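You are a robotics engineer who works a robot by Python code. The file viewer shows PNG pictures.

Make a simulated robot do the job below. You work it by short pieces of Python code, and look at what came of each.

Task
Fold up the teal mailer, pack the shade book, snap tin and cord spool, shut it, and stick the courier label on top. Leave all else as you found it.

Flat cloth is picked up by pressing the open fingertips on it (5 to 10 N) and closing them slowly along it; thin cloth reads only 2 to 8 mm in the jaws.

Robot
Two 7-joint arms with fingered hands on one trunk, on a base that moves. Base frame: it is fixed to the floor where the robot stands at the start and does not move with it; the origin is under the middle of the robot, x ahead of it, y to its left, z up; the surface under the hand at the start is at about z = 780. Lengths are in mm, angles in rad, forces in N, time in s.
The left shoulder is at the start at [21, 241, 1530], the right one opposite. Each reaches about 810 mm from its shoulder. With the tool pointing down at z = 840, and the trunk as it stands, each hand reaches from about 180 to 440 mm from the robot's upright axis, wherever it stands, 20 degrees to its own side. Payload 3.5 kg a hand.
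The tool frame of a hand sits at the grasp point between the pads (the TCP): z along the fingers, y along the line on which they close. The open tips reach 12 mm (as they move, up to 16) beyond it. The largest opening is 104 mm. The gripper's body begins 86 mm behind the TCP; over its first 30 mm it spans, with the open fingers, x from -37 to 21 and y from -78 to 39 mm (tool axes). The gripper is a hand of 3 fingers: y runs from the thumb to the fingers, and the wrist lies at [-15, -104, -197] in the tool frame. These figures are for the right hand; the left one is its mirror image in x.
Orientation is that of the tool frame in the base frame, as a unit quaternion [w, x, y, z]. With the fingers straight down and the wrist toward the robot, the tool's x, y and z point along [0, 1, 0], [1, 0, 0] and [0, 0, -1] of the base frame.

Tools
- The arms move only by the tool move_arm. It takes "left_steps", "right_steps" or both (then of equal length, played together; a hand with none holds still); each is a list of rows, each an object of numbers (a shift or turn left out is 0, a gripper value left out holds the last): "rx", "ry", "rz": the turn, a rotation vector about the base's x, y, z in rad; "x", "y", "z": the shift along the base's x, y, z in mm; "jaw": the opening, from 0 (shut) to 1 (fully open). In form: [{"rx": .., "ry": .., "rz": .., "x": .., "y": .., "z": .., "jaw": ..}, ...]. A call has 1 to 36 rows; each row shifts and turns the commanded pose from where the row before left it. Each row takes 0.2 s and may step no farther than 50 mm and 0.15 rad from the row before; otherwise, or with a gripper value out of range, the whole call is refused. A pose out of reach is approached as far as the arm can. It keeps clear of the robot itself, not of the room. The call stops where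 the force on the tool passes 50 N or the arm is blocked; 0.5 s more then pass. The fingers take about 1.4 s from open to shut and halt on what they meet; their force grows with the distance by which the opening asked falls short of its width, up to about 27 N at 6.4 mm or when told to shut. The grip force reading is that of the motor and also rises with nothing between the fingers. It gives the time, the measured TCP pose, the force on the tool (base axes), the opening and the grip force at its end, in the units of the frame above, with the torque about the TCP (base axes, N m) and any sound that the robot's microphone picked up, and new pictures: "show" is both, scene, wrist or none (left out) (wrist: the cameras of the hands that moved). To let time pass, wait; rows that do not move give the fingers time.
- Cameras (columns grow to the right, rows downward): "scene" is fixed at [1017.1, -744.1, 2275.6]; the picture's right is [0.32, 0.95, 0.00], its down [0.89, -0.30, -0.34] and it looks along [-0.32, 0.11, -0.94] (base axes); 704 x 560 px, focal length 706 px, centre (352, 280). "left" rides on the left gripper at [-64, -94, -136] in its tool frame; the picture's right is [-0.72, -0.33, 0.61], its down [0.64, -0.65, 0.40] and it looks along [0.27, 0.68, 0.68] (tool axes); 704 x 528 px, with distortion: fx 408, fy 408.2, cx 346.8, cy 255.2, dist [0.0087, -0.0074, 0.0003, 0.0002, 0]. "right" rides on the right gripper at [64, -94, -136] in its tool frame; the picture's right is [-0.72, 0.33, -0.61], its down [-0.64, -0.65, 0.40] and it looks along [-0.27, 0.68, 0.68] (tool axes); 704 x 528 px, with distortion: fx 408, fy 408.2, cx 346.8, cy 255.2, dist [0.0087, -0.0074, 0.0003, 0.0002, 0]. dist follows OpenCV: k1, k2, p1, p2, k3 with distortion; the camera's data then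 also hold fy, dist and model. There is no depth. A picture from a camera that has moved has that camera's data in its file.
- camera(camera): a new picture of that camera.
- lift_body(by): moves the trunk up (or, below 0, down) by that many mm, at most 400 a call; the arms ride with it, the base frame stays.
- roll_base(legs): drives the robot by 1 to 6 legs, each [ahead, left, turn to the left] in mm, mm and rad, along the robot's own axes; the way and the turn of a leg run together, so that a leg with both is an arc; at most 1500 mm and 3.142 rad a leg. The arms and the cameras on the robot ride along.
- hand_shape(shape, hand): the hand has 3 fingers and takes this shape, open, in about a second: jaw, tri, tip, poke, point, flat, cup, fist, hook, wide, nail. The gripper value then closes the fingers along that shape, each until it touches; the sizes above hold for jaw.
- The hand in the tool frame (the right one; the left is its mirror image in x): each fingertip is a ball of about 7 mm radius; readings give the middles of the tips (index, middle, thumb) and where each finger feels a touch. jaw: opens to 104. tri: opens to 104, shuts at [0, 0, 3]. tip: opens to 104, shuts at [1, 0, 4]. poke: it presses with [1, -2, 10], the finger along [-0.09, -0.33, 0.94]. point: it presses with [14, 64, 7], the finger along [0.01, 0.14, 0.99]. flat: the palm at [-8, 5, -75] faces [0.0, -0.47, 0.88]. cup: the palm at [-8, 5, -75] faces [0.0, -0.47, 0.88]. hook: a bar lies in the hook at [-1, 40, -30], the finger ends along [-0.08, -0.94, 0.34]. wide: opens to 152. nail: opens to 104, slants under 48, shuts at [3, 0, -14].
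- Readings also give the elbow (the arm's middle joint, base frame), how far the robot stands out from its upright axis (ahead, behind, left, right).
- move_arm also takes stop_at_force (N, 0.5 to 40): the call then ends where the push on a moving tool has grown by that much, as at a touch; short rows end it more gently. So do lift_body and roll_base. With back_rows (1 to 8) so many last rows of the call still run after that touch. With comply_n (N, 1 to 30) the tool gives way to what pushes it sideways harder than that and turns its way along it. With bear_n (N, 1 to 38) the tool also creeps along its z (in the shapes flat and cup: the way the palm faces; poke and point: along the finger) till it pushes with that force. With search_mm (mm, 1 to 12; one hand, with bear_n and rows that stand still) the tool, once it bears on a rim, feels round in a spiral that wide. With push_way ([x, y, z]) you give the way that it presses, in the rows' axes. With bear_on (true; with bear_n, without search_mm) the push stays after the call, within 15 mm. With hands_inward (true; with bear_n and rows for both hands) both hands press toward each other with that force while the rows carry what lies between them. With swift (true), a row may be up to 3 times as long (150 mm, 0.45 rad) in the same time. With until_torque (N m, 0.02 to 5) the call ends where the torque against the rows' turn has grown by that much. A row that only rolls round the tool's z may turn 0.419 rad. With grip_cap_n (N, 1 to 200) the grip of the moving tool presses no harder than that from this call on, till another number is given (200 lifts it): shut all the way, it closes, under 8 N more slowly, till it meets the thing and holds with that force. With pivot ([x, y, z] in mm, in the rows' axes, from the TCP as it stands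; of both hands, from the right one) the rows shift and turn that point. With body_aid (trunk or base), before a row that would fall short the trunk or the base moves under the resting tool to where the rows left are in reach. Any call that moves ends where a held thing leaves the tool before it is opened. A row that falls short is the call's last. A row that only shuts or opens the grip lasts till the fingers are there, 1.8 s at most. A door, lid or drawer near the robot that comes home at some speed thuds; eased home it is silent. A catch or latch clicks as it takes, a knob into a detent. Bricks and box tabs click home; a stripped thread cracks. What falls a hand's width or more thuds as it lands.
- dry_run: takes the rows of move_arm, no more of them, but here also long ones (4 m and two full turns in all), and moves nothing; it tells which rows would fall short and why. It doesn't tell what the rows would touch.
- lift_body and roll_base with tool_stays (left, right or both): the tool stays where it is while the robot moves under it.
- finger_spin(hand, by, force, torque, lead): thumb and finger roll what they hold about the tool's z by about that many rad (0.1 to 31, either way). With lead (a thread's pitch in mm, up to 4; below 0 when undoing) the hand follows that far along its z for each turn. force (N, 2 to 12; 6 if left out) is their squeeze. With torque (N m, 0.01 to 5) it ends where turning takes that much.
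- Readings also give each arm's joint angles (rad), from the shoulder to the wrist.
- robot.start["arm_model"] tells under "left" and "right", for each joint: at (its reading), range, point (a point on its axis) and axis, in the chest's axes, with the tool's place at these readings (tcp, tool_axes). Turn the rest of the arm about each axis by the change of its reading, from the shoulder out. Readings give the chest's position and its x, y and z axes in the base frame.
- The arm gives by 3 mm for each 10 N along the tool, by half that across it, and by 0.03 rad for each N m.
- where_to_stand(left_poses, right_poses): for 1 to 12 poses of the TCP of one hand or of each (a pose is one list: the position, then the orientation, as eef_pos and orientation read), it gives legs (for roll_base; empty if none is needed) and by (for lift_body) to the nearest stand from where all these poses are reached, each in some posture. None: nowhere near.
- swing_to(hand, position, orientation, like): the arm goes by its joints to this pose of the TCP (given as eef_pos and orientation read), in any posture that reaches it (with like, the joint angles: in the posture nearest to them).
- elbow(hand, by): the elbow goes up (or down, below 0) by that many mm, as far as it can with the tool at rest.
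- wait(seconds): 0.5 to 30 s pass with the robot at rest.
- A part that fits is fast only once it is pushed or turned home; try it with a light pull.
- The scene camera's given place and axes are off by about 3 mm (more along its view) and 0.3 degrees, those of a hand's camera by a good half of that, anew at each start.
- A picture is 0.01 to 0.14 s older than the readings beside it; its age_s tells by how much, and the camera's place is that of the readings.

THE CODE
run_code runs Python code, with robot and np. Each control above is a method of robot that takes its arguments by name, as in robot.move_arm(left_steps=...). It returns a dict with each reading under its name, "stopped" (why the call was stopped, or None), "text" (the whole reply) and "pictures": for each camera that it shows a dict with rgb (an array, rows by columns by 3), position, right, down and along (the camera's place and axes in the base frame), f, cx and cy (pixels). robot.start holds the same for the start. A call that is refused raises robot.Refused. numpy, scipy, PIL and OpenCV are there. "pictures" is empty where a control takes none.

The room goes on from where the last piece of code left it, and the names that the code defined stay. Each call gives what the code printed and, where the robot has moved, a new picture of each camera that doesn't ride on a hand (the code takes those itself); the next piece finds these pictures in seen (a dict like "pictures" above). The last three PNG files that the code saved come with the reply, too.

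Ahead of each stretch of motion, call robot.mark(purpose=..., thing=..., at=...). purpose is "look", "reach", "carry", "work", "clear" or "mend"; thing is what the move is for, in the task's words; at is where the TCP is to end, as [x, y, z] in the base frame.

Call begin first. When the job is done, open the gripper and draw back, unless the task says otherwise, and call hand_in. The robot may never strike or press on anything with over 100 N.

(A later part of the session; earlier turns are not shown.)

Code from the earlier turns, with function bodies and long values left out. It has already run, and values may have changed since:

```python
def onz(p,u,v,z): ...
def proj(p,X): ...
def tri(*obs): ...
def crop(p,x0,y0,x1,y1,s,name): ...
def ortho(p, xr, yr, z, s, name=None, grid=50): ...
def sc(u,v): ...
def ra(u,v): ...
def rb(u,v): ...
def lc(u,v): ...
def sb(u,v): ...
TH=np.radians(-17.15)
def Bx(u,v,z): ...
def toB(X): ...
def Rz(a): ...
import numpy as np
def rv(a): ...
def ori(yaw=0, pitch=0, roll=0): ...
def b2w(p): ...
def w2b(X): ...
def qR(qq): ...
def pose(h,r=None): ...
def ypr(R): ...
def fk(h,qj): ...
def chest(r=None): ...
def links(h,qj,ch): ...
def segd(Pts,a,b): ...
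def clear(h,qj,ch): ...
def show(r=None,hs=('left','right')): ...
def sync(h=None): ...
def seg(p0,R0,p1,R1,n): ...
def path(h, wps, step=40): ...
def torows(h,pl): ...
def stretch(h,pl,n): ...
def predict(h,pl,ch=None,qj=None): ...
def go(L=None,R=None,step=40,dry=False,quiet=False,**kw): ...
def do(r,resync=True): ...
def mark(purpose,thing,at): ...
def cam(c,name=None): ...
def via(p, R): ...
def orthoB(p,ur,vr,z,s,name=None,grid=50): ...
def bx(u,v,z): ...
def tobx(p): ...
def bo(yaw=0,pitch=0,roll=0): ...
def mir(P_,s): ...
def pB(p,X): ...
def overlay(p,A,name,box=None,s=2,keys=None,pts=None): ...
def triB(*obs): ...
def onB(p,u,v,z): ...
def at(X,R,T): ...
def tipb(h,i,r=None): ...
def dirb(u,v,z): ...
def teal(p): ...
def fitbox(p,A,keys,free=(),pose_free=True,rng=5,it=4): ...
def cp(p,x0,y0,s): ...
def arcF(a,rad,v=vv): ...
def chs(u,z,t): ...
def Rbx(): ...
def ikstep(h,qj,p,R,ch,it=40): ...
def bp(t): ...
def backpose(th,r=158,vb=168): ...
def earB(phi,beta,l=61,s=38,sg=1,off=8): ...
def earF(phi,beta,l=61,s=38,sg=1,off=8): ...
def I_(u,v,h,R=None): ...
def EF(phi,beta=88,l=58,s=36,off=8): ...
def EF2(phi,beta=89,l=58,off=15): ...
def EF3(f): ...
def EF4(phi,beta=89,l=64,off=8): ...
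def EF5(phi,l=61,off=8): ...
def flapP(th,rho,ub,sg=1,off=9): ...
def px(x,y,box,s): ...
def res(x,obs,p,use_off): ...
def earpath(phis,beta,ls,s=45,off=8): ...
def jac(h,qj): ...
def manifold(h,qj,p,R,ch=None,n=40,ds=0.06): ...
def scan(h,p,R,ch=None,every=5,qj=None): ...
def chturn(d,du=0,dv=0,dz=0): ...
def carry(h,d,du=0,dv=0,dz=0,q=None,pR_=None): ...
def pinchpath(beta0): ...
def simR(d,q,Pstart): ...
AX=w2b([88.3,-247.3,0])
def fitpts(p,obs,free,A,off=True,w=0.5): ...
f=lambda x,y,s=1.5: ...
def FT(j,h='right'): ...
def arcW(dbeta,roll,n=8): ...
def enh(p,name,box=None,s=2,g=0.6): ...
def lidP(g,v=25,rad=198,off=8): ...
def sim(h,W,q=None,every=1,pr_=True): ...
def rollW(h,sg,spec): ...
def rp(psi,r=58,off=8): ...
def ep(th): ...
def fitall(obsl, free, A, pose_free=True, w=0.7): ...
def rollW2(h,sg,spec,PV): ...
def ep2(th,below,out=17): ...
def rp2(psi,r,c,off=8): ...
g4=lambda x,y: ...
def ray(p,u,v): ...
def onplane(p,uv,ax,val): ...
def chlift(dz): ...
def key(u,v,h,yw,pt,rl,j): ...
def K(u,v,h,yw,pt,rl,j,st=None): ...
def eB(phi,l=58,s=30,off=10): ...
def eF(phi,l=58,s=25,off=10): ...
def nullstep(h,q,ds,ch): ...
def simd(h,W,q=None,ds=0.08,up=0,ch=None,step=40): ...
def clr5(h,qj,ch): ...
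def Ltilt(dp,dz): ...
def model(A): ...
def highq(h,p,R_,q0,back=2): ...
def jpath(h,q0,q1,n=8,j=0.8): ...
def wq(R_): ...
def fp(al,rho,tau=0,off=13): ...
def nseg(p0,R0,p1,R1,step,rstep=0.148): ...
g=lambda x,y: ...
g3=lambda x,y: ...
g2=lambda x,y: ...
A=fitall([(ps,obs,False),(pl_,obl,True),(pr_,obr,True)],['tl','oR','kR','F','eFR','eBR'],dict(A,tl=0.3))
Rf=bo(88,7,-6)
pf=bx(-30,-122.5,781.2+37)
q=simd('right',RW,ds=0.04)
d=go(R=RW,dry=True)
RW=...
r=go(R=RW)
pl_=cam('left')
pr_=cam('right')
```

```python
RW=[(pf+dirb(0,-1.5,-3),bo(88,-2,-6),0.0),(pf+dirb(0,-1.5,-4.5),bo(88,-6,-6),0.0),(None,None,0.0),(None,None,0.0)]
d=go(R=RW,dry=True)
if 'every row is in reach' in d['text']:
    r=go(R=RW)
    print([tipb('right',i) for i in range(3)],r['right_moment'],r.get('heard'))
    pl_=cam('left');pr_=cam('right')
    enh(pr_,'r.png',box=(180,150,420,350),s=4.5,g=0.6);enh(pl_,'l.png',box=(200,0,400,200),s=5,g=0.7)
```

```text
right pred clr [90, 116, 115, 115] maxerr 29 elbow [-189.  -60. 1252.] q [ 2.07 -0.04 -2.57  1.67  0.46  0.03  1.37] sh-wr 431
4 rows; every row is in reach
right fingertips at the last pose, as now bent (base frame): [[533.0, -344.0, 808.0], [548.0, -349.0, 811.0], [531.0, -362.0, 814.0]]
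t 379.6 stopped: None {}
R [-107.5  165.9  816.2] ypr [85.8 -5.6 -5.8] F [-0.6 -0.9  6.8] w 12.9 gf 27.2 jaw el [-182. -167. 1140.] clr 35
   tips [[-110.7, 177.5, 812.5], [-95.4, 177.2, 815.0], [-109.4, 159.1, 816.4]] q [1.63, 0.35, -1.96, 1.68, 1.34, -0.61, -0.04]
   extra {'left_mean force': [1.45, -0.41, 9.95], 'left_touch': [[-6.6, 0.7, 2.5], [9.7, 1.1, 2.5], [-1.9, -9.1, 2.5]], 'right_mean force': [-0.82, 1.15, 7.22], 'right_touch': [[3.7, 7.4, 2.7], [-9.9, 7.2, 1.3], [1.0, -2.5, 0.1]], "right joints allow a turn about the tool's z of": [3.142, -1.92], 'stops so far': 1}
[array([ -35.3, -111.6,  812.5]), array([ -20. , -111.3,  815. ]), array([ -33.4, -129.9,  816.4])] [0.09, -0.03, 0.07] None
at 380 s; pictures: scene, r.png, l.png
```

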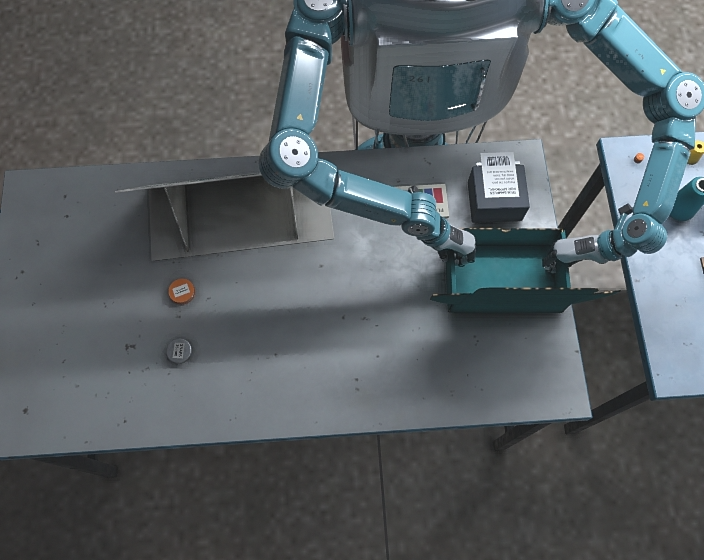

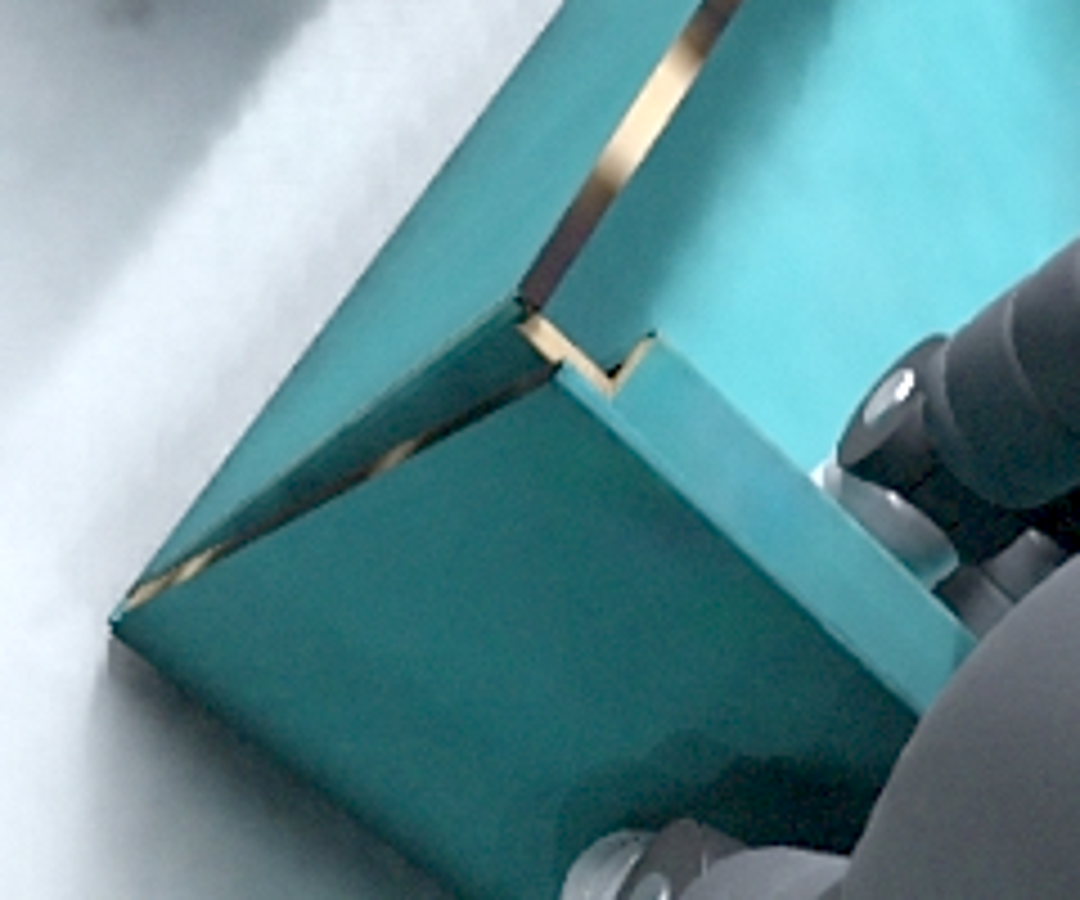

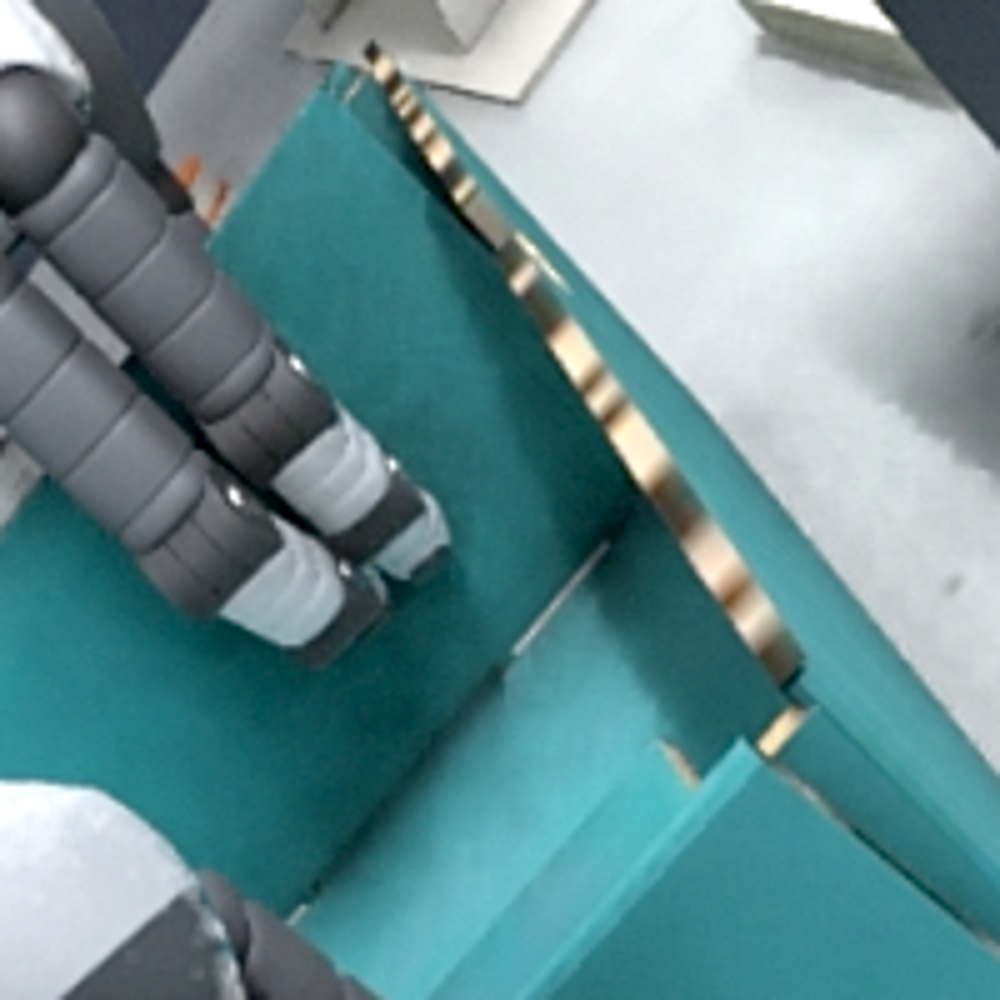

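```python
RW=[(pf+dirb(0,-1.5,-3),bo(88,-6,-6),0.2),(None,None,0.2),(None,None,0.2)]
r=go(R=RW)
print([tipb('right',i) for i in range(3)],r['right_moment'],r.get('heard'))
pl_=cam('left');pr_=cam('right')
enh(pr_,'r.png',box=(180,150,420,350),s=4.5,g=0.6);enh(pl_,'l.png',box=(200,0,400,200),s=5,g=0.7)
```

```text
t 380.7 stopped: None {}
R [-108.6  164.3  815.2] ypr [85.9 -6.  -5.9] F [ 0.6  0.4 -0.4] w 21.5 gf 0.0 jaw el [-187. -165. 1138.] clr 35
   tips [[-111.6, 179.4, 809.9], [-97.5, 179.0, 812.6], [-109.8, 153.5, 815.3]] q [1.63, 0.35, -1.97, 1.68, 1.34, -0.61, -0.04]
   extra {'left_mean force': [0.56, 0.19, 9.86], 'left_touch': [[-6.9, 0.8, 2.7], [10.0, 1.6, 2.2], [-2.5, -8.5, 3.0]], 'right_mean force': [0.28, 1.6, 1.68], 'right_touch': [[4.3, 8.6, 2.4], [-10.6, 9.3, 3.1], None], "right joints allow a turn about the tool's z of": [3.142, -1.92], 'stops so far': 1}
[array([ -36.3, -109.7,  809.9]), array([ -22.2, -109.5,  812.6]), array([ -33.5, -135.5,  815.3])] [0.01, 0.01, 0.0] None
at 381 s; pictures: scene, r.png, l.png
```

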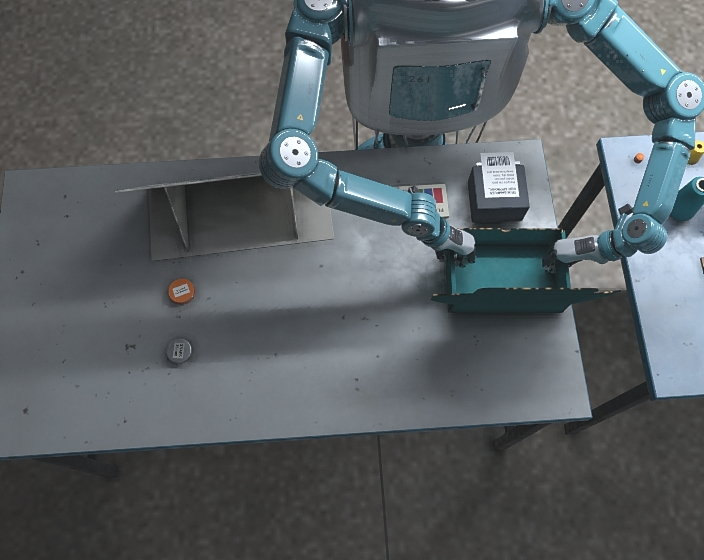

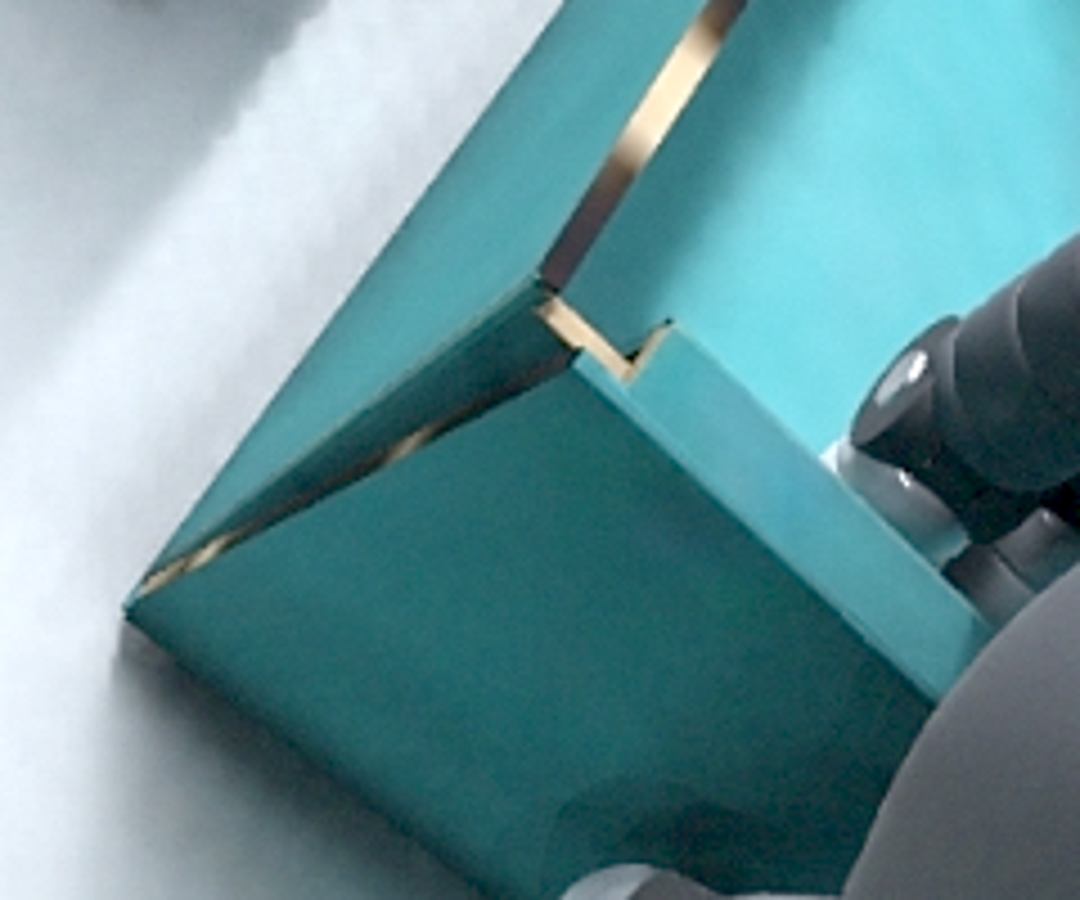

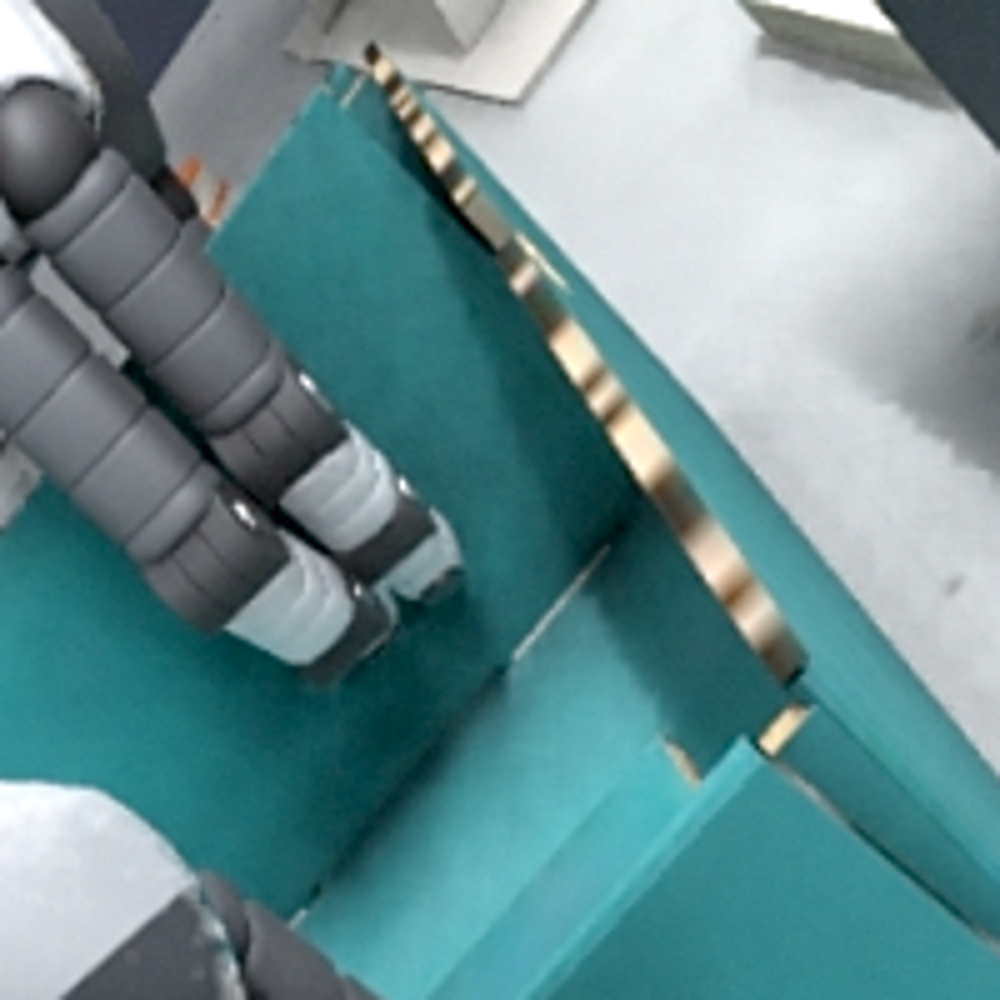

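```python
RW=[(pf+dirb(0,-0.5,-6),bo(88,-5,-6),0.2),(pf+dirb(0,0.5,-10),bo(88,-4,-6),0.2),(None,None,0.2)]
q=simd('right',RW,ds=0.04)
r=go(R=RW,stop_at_force=10)
print([tipb('right',i) for i in range(3)],r['right_moment'],r.get('heard'))
pl_=cam('left');pr_=cam('right')
enh(pr_,'r.png',box=(180,150,420,350),s=4.5,g=0.6);enh(pl_,'l.png',box=(200,0,400,200),s=5,g=0.7)
```

```text
clr,elz,wr_u,err [(31, 1130, -119, 0), (24, 1121, -119, 0), (21, 1116, -119, 0)] [ 1.55  0.38 -1.89  1.66  1.3  -0.63 -0.08]
t 381.8 stopped: None {}
R [-107.8  166.1  808.2] ypr [85.5 -3.8 -6. ] F [-0.4  0.3 -0.6] w 21.5 gf 0.0 jaw el [-183. -170. 1130.] clr 28
   tips [[-111.2, 183.5, 802.5], [-96.1, 182.0, 805.4], [-108.8, 148.8, 807.6]] q [1.6, 0.36, -1.96, 1.67, 1.31, -0.57, -0.04]
   extra {'left_touch': [[-4.9, 1.2, 1.4], [11.7, 0.7, 2.0], [-0.3, -9.0, 3.3]], "right joints allow a turn about the tool's z of": [3.142, 0.0], 'stops so far': 1}
[array([ -36. , -105.6,  802.5]), array([ -21. , -106.5,  805.4]), array([ -32.3, -140.1,  807.6])] [0.01, -0.01, -0.02] None
at 382 s; pictures: scene, r.png, l.png
```

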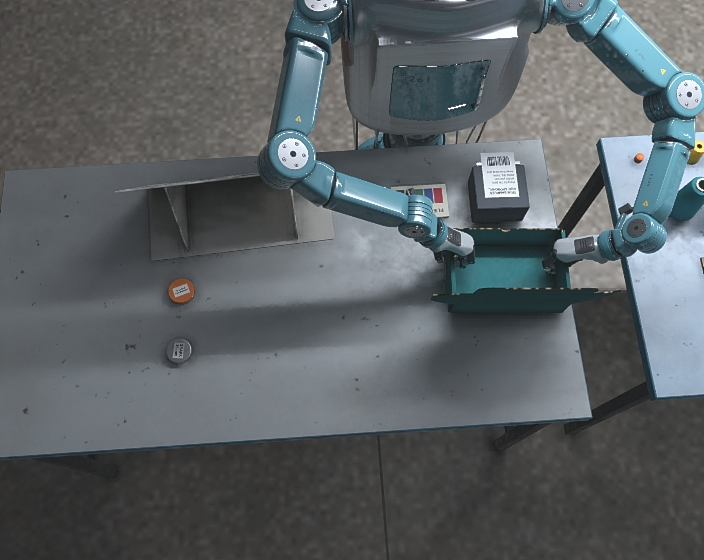

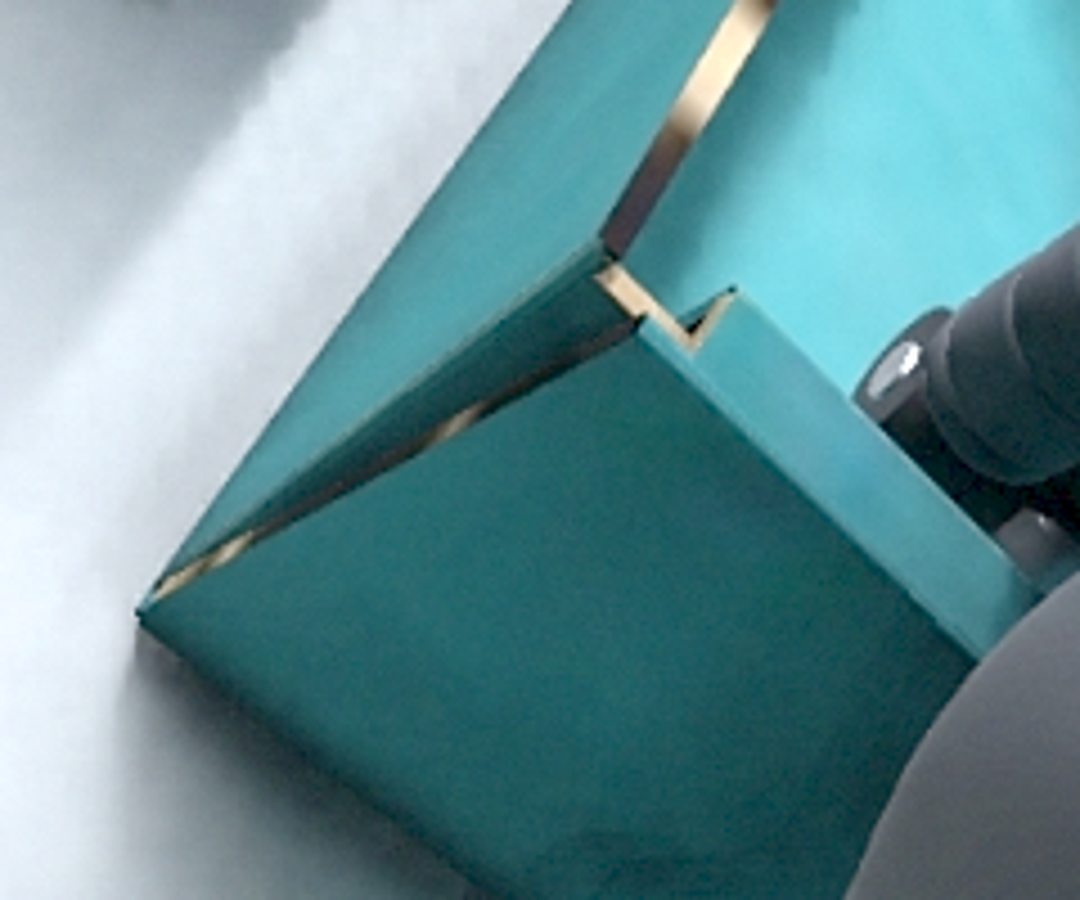

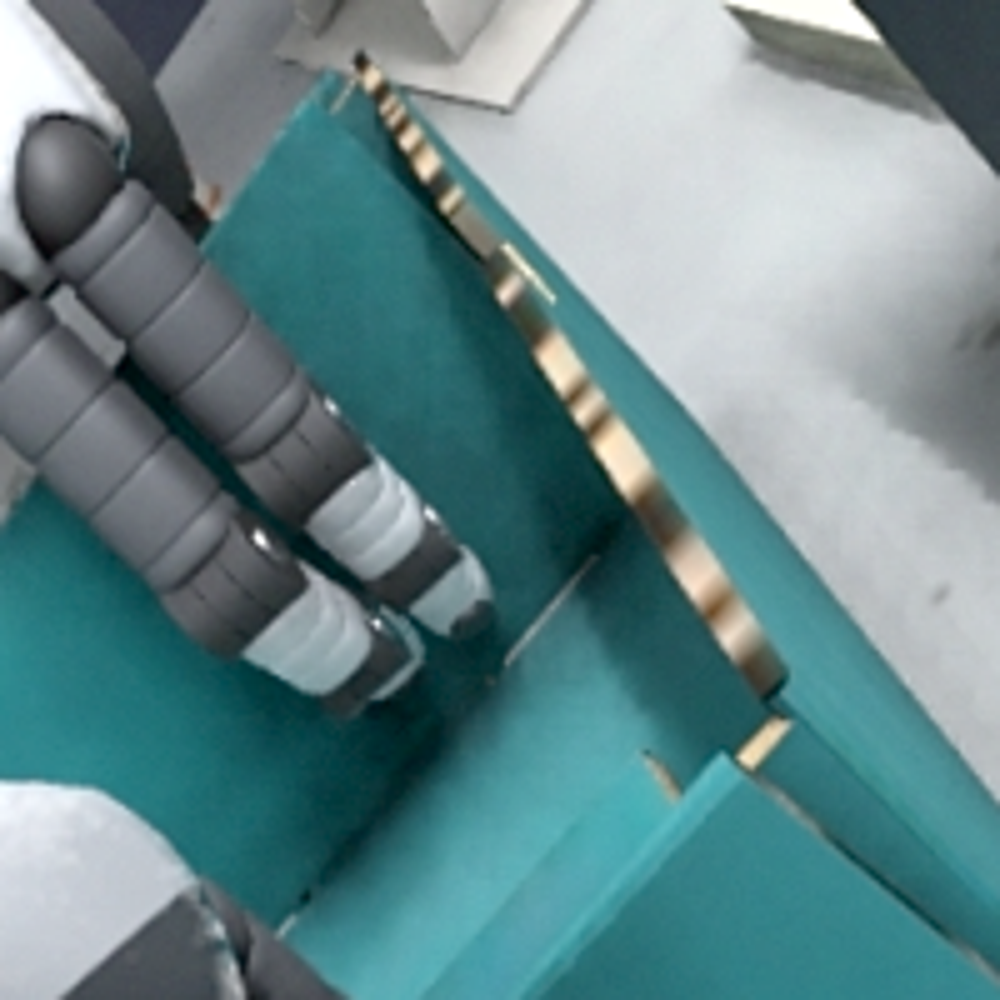

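```python
g4=lambda x,y:px(x,y,(180,150),4.5)
b0=onplane(pr_,g4(140,614),2,780.2);print('bottom front corner',b0)
for n,xy,du in [('outer top',(642,318),0),('strip outer',(695,350),2.5),('strip inner',(737,289),2.5),('F top',(600,243),-6)]: print(n,onplane(pr_,g4(*xy),0,b0[0]+du))
enh(pl_,'l.png',box=(310,120,390,190),s=12,g=0.7);enh(pr_,'r.png',box=(290,180,370,250),s=12,g=0.7)
uv=pB(pr_,bx(43,119,782))[0];print(uv,pB(pr_,bx(-43,119,782))[0])
enh(pr_,'r2.png',box=(340,60,480,170),s=7,g=0.6)
```

```text
bottom front corner [ -80.  -125.3   -1. ]
outer top [ -80.  -122.8   73.9]
strip outer [ -77.5 -125.9   78.5]
strip inner [ -77.5 -120.5   79.8]
F top [ -86.  -122.8   76.2]
[466.98996368 167.10844551] [408.70608836  91.60740374]
at 382 s; pictures: l.png, r.png, r2.png
```

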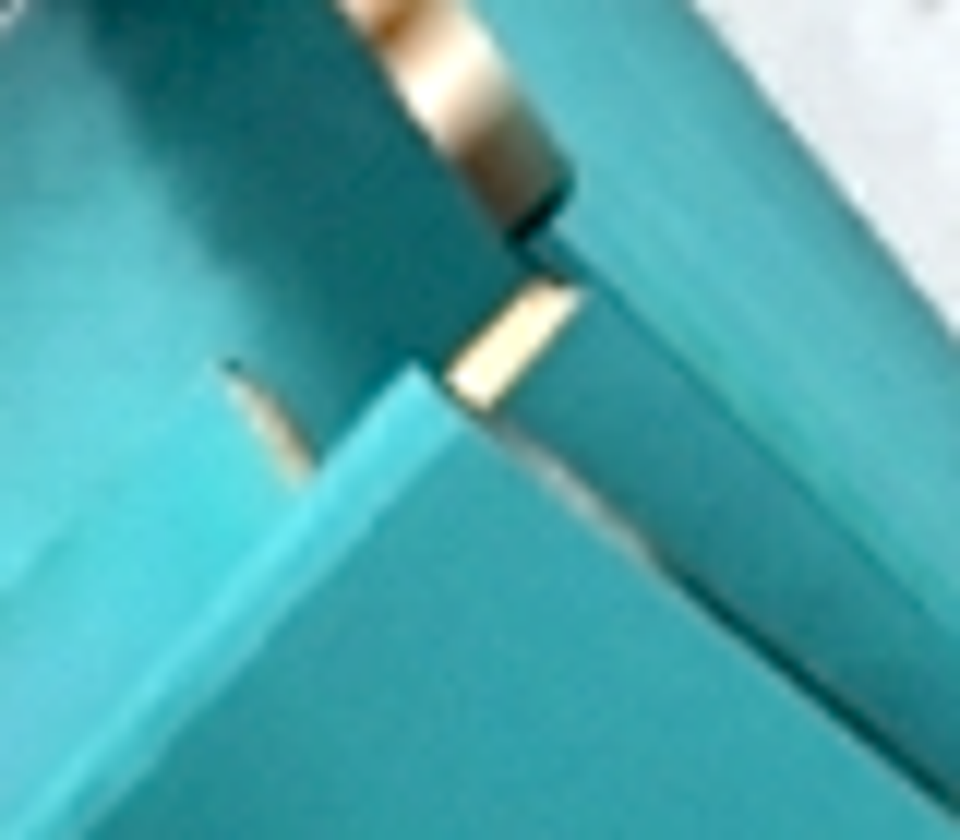

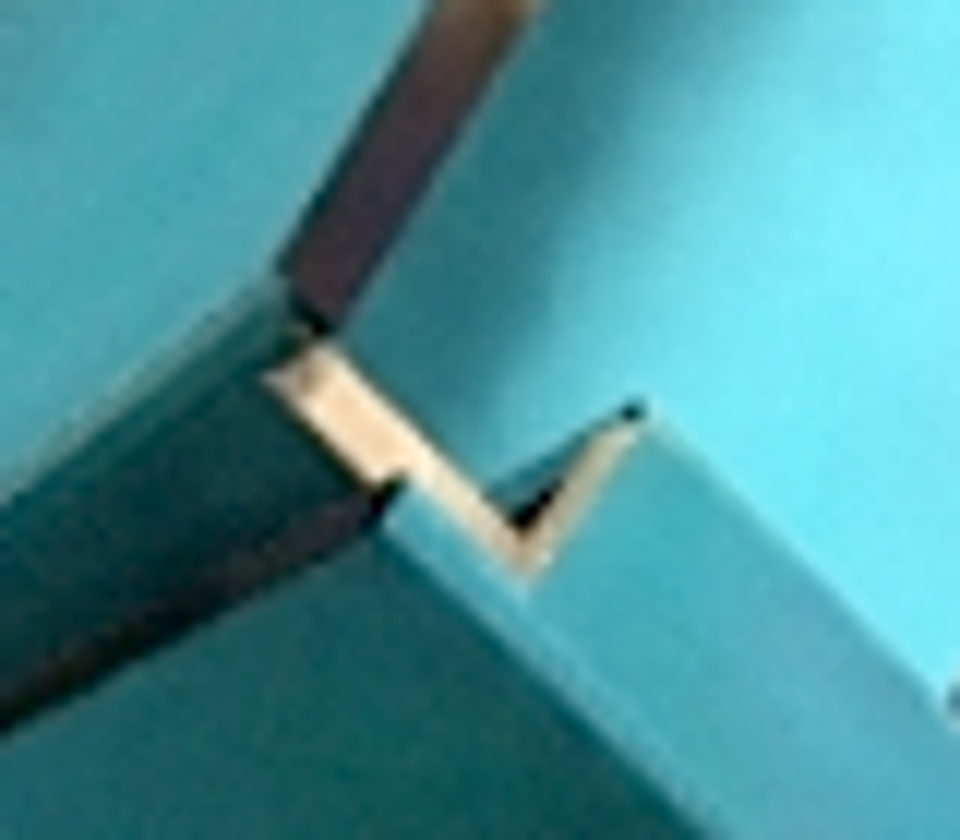

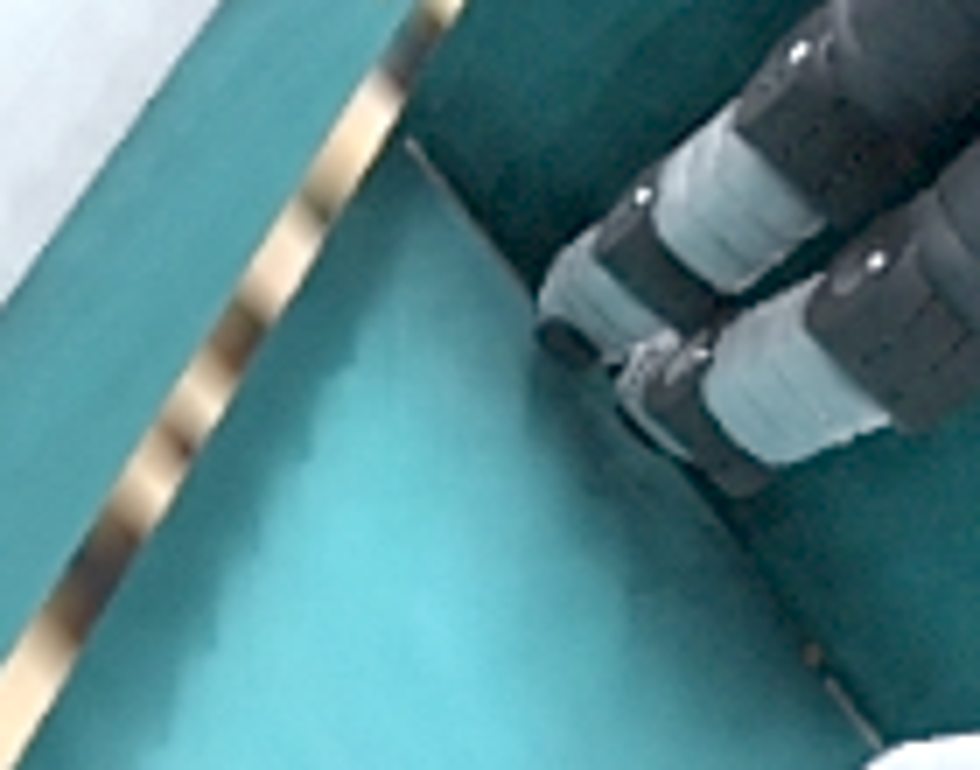

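```python
Rt_=bo(88,-4,-3);pt0=at(bx(-22,-120,781.2+93),Rt_,FT(0))
RW=[(bx(-28,-122,781.2+60),bo(88,-4,-5),0.22),(bx(-25,-123,781.2+97),Rt_,0.22),(pt0+[0,0,3],Rt_,0.0),(pt0,Rt_,0.0)]
q=simd('right',RW,ds=0.04)
d=go(R=RW,dry=True)
if 'every row is in reach' in d['text']:
    mark('work','teal mailer: press the right wall home',pt0-[0,0,6])
    r=go(R=RW);print([tipb('right',i) for i in range(3)],r.get('heard'))
    pl_=cam('left');enh(pl_,'l.png',box=(200,0,400,200),s=5,g=0.7)
```

```text
clr,elz,wr_u,err [(45, 1145, -113, 0), (64, 1159, -103, 0), (62, 1156, -103, 0), (57, 1150, -103, 0)] [ 1.65  0.42 -1.79  1.71  1.52 -0.76 -0.18]
right pred clr [48, 69, 70, 69] maxerr 0 elbow [-186. -182. 1169.] q [ 1.73  0.41 -1.89  1.71  1.58 -0.68 -0.18] sh-wr 424
4 rows; every row is in reach
right fingertips at the last pose, as now bent (base frame): [[540.0, -343.0, 872.0], [554.0, -348.0, 874.0], [532.0, -376.0, 877.0]]
t 383.1 stopped: None {}
R [-102.3  161.6  879.2] ypr [85.3 -3.8 -3.2] F [ 0.7 -0.5  0. ] w 0.1 gf 2.3 jaw el [-183. -183. 1169.] clr 68
   tips [[-108.2, 169.0, 874.5], [-90.6, 167.3, 875.5], [-102.7, 153.4, 876.6]] q [1.73, 0.41, -1.89, 1.73, 1.56, -0.68, -0.15]
   extra {'left_touch': [[-2.7, 1.8, 2.6], [11.7, 1.1, 2.4], [0.0, -8.4, 3.2]], "right joints allow a turn about the tool's z of": [3.142, -2.618], 'stops so far': 1}
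[array([ -32.5, -119.9,  874.5]), array([ -14.8, -121. ,  875.5]), array([ -26.4, -135.3,  876.6])] None
at 383 s; pictures: scene, l.png
```

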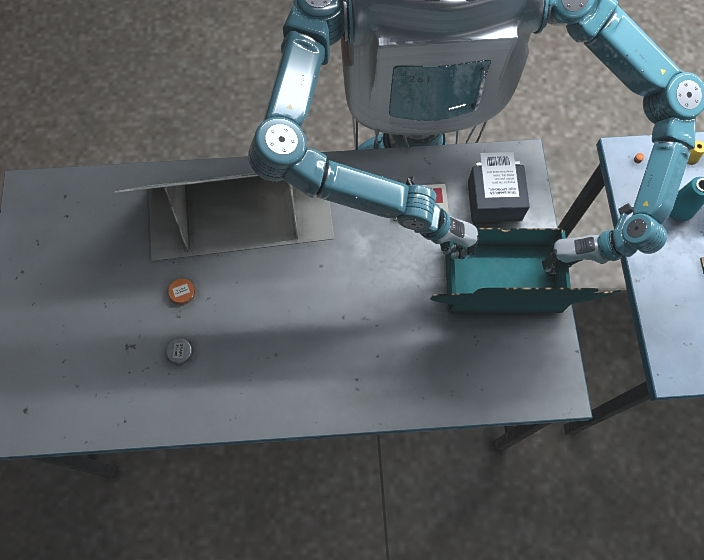

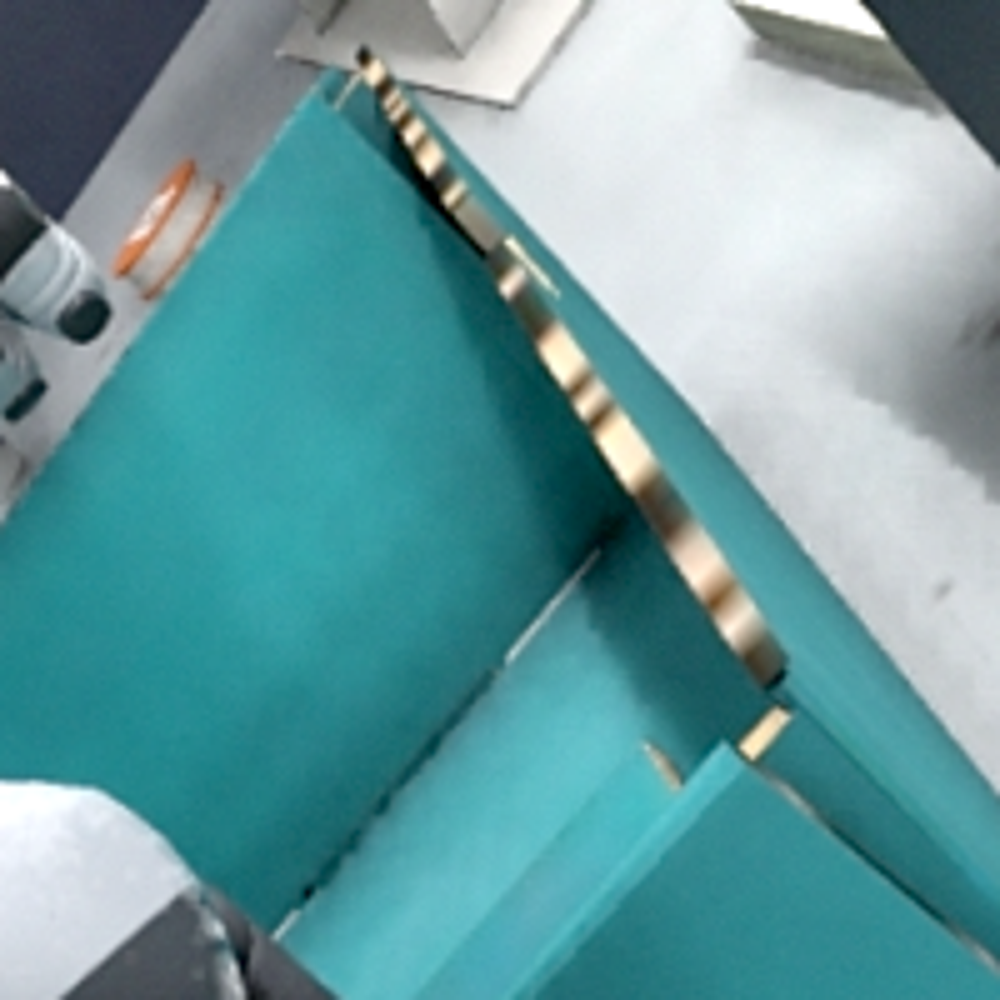

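```python
r=go(R=[(None,None,None)]*5,bear_n=12,push_way=[0,0,-1])
print([tipb('right',i) for i in range(3)],r['right_moment'],r.get('heard'))
pl_=cam('left');pr_=cam('right')
enh(pr_,'r.png',s=1.5,g=0.7);enh(pl_,'l.png',box=(200,0,400,200),s=5,g=0.7)
```

```text
t 384.6 stopped: None {'heard': 'click, click'}
R [-100.7  162.8  871.5] ypr [85.3 -3.6 -3.4] F [0.5 0.7 9.2] w 0.1 gf 27.0 jaw el [-191. -182. 1161.] clr 63
   tips [[-108.3, 163.6, 868.5], [-88.8, 163.7, 869.3], [-97.9, 163.0, 871.2]] q [1.71, 0.41, -1.89, 1.71, 1.54, -0.67, -0.16]
   extra {'left_mean force': [0.9, 1.14, 8.78], 'left_touch': [[-8.3, 1.8, 5.5], [11.6, 0.9, 2.1], [-1.5, -8.0, 3.0]], 'right_mean force': [-0.8, 0.45, 8.19], "right joints allow a turn about the tool's z of": [3.142, -2.618], 'heard': 'click, click', 'stops so far': 1}
[array([ -32.4, -125.4,  868.5]), array([ -13. , -124.5,  869.3]), array([ -21.9, -125.6,  871.2])] [0.04, 0.03, -0.02] click, click
at 385 s; pictures: scene, r.png, l.png
```

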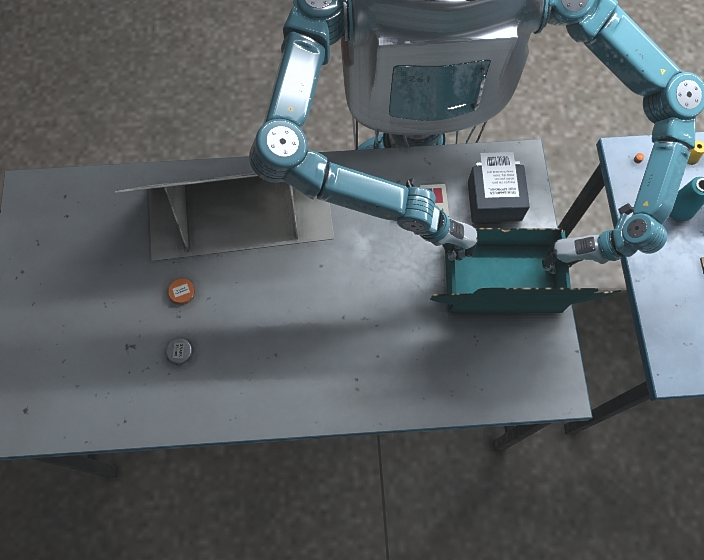

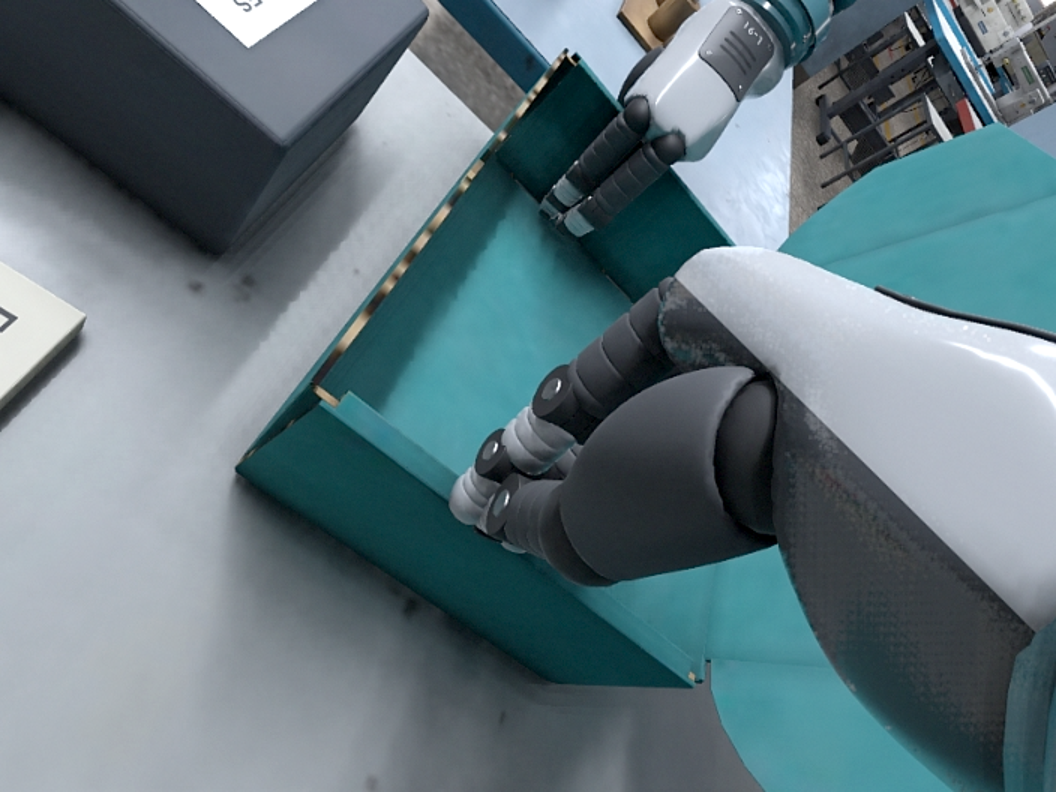

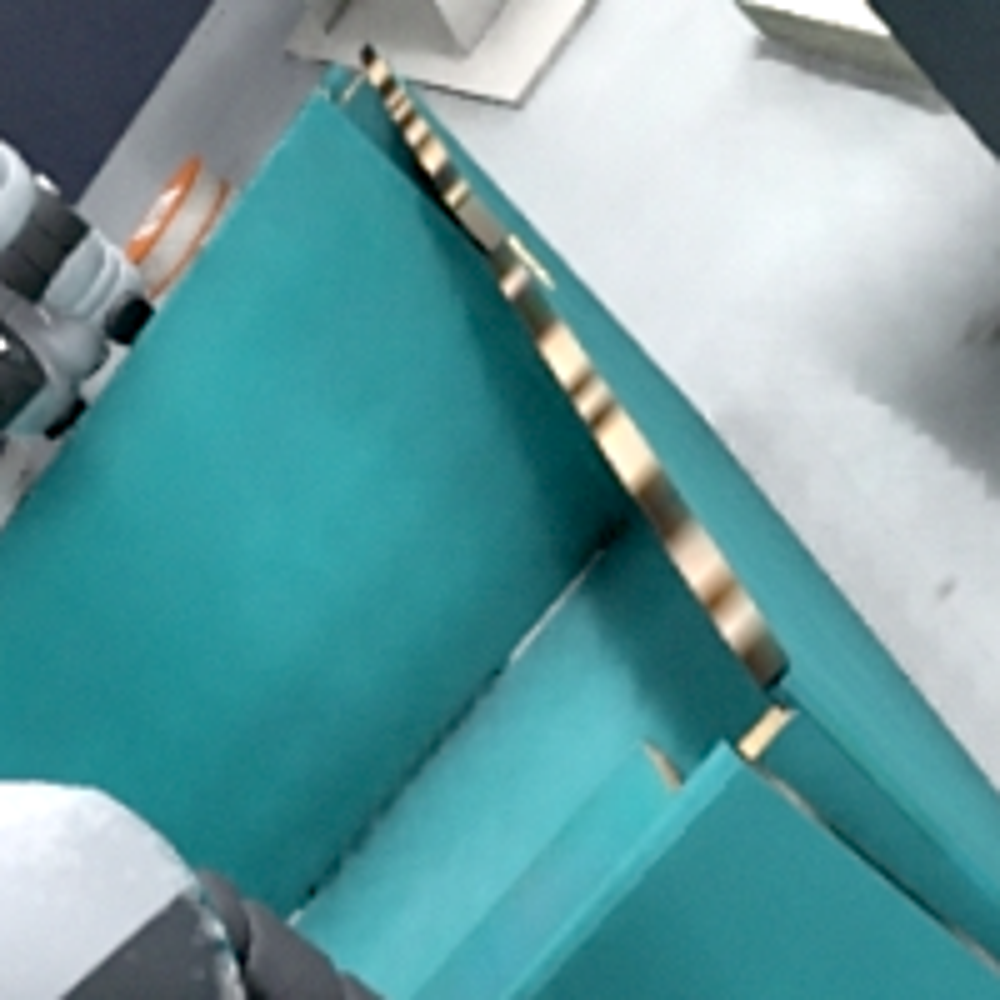

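```python
print(r['text'][:2500])
print('origin in B',w2b([0,0,0]).round(),'TH',np.degrees(TH),'AX',AX)
ps=cam('scene')
enh(ps,'s.png',box=(100,140,360,400),s=4,g=0.8)
for uv in [(5,172),(150,163),(330,153),(540,140),(5,455),(590,418)]: print(uv,onB(ps,*uv,780).round())
```

```text
clock: 384.6
left_eef_pos: [621.9, -125.8, 792.7]
left_orientation: [0.069, 0.984, -0.162, 0.024]
left_ft_force: [-0.5, 1.4, 8.7]
left_mean force: [0.9, 1.14, 8.78]
left_moment: [0.11, 0.05, -0.07]
left_width: 4.5
left_finger_force: 27.4
left_shape: jaw
left_fingertips: [[-7.2, 4.5, 2.7], [11.1, 4.9, 3.2], [-1.0, -12.7, 1.8]]
left_touch: [[-8.3, 1.8, 5.5], [11.6, 0.9, 2.1], [-1.5, -8.0, 3.0]]
left_joint angles: [1.086, 0.916, -1.251, 1.356, -1.093, 1.084, 1.58]
left_elbow: [441.0, 136.9, 1060.1]
right_eef_pos: [540.5, -359.7, 871.5]
right_orientation: [0.023, 0.19, 0.981, -0.036]
right_ft_force: [0.7, 0.5, 9.2]
right_mean force: [-0.8, 0.45, 8.19]
right_moment: [0.04, 0.03, -0.02]
right_width: 0.1
right_finger_force: 27.0
right_shape: jaw
right_fingertips: [[7.8, 0.3, 2.5], [-11.6, 2.0, 2.8], [-2.8, 0.4, 0.4]]
right_joint angles: [1.712, 0.407, -1.888, 1.714, 1.545, -0.668, -0.155]
right_elbow: [352.8, -662.5, 1161.0]
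right joints allow a turn about the tool's z of: [3.142, -2.618]
trunk travel left (down, up): [-272.0, 482.0]
robot x, y, heading: [86.4, -249.6, -0.247]
stands out: [538.0, 240.0, 531.0, 402.0]
chest position: [141.3, -264.2, 1177.9]
chest axes: [[0.9586, -0.2419, -0.1502], [0.2447, 0.9696, 0.0001], [0.1456, -0.0368, 0.9887]]
heard: click, click
stops so far: 1
origin in B [-723.  347.    0.] TH -17.15 AX [-565.93431966  136.90798309    0.        ]
(5, 172) [-375. -869.  780.]
(150, 163) [-390. -524.  780.]
(330, 153) [-405.  -92.  780.]
(540, 140) [-426.  419.  780.]
(5, 455) [ 288. -777.  780.]
(590, 418) [247. 444. 780.]
at 386 s; pictures: s.png
```

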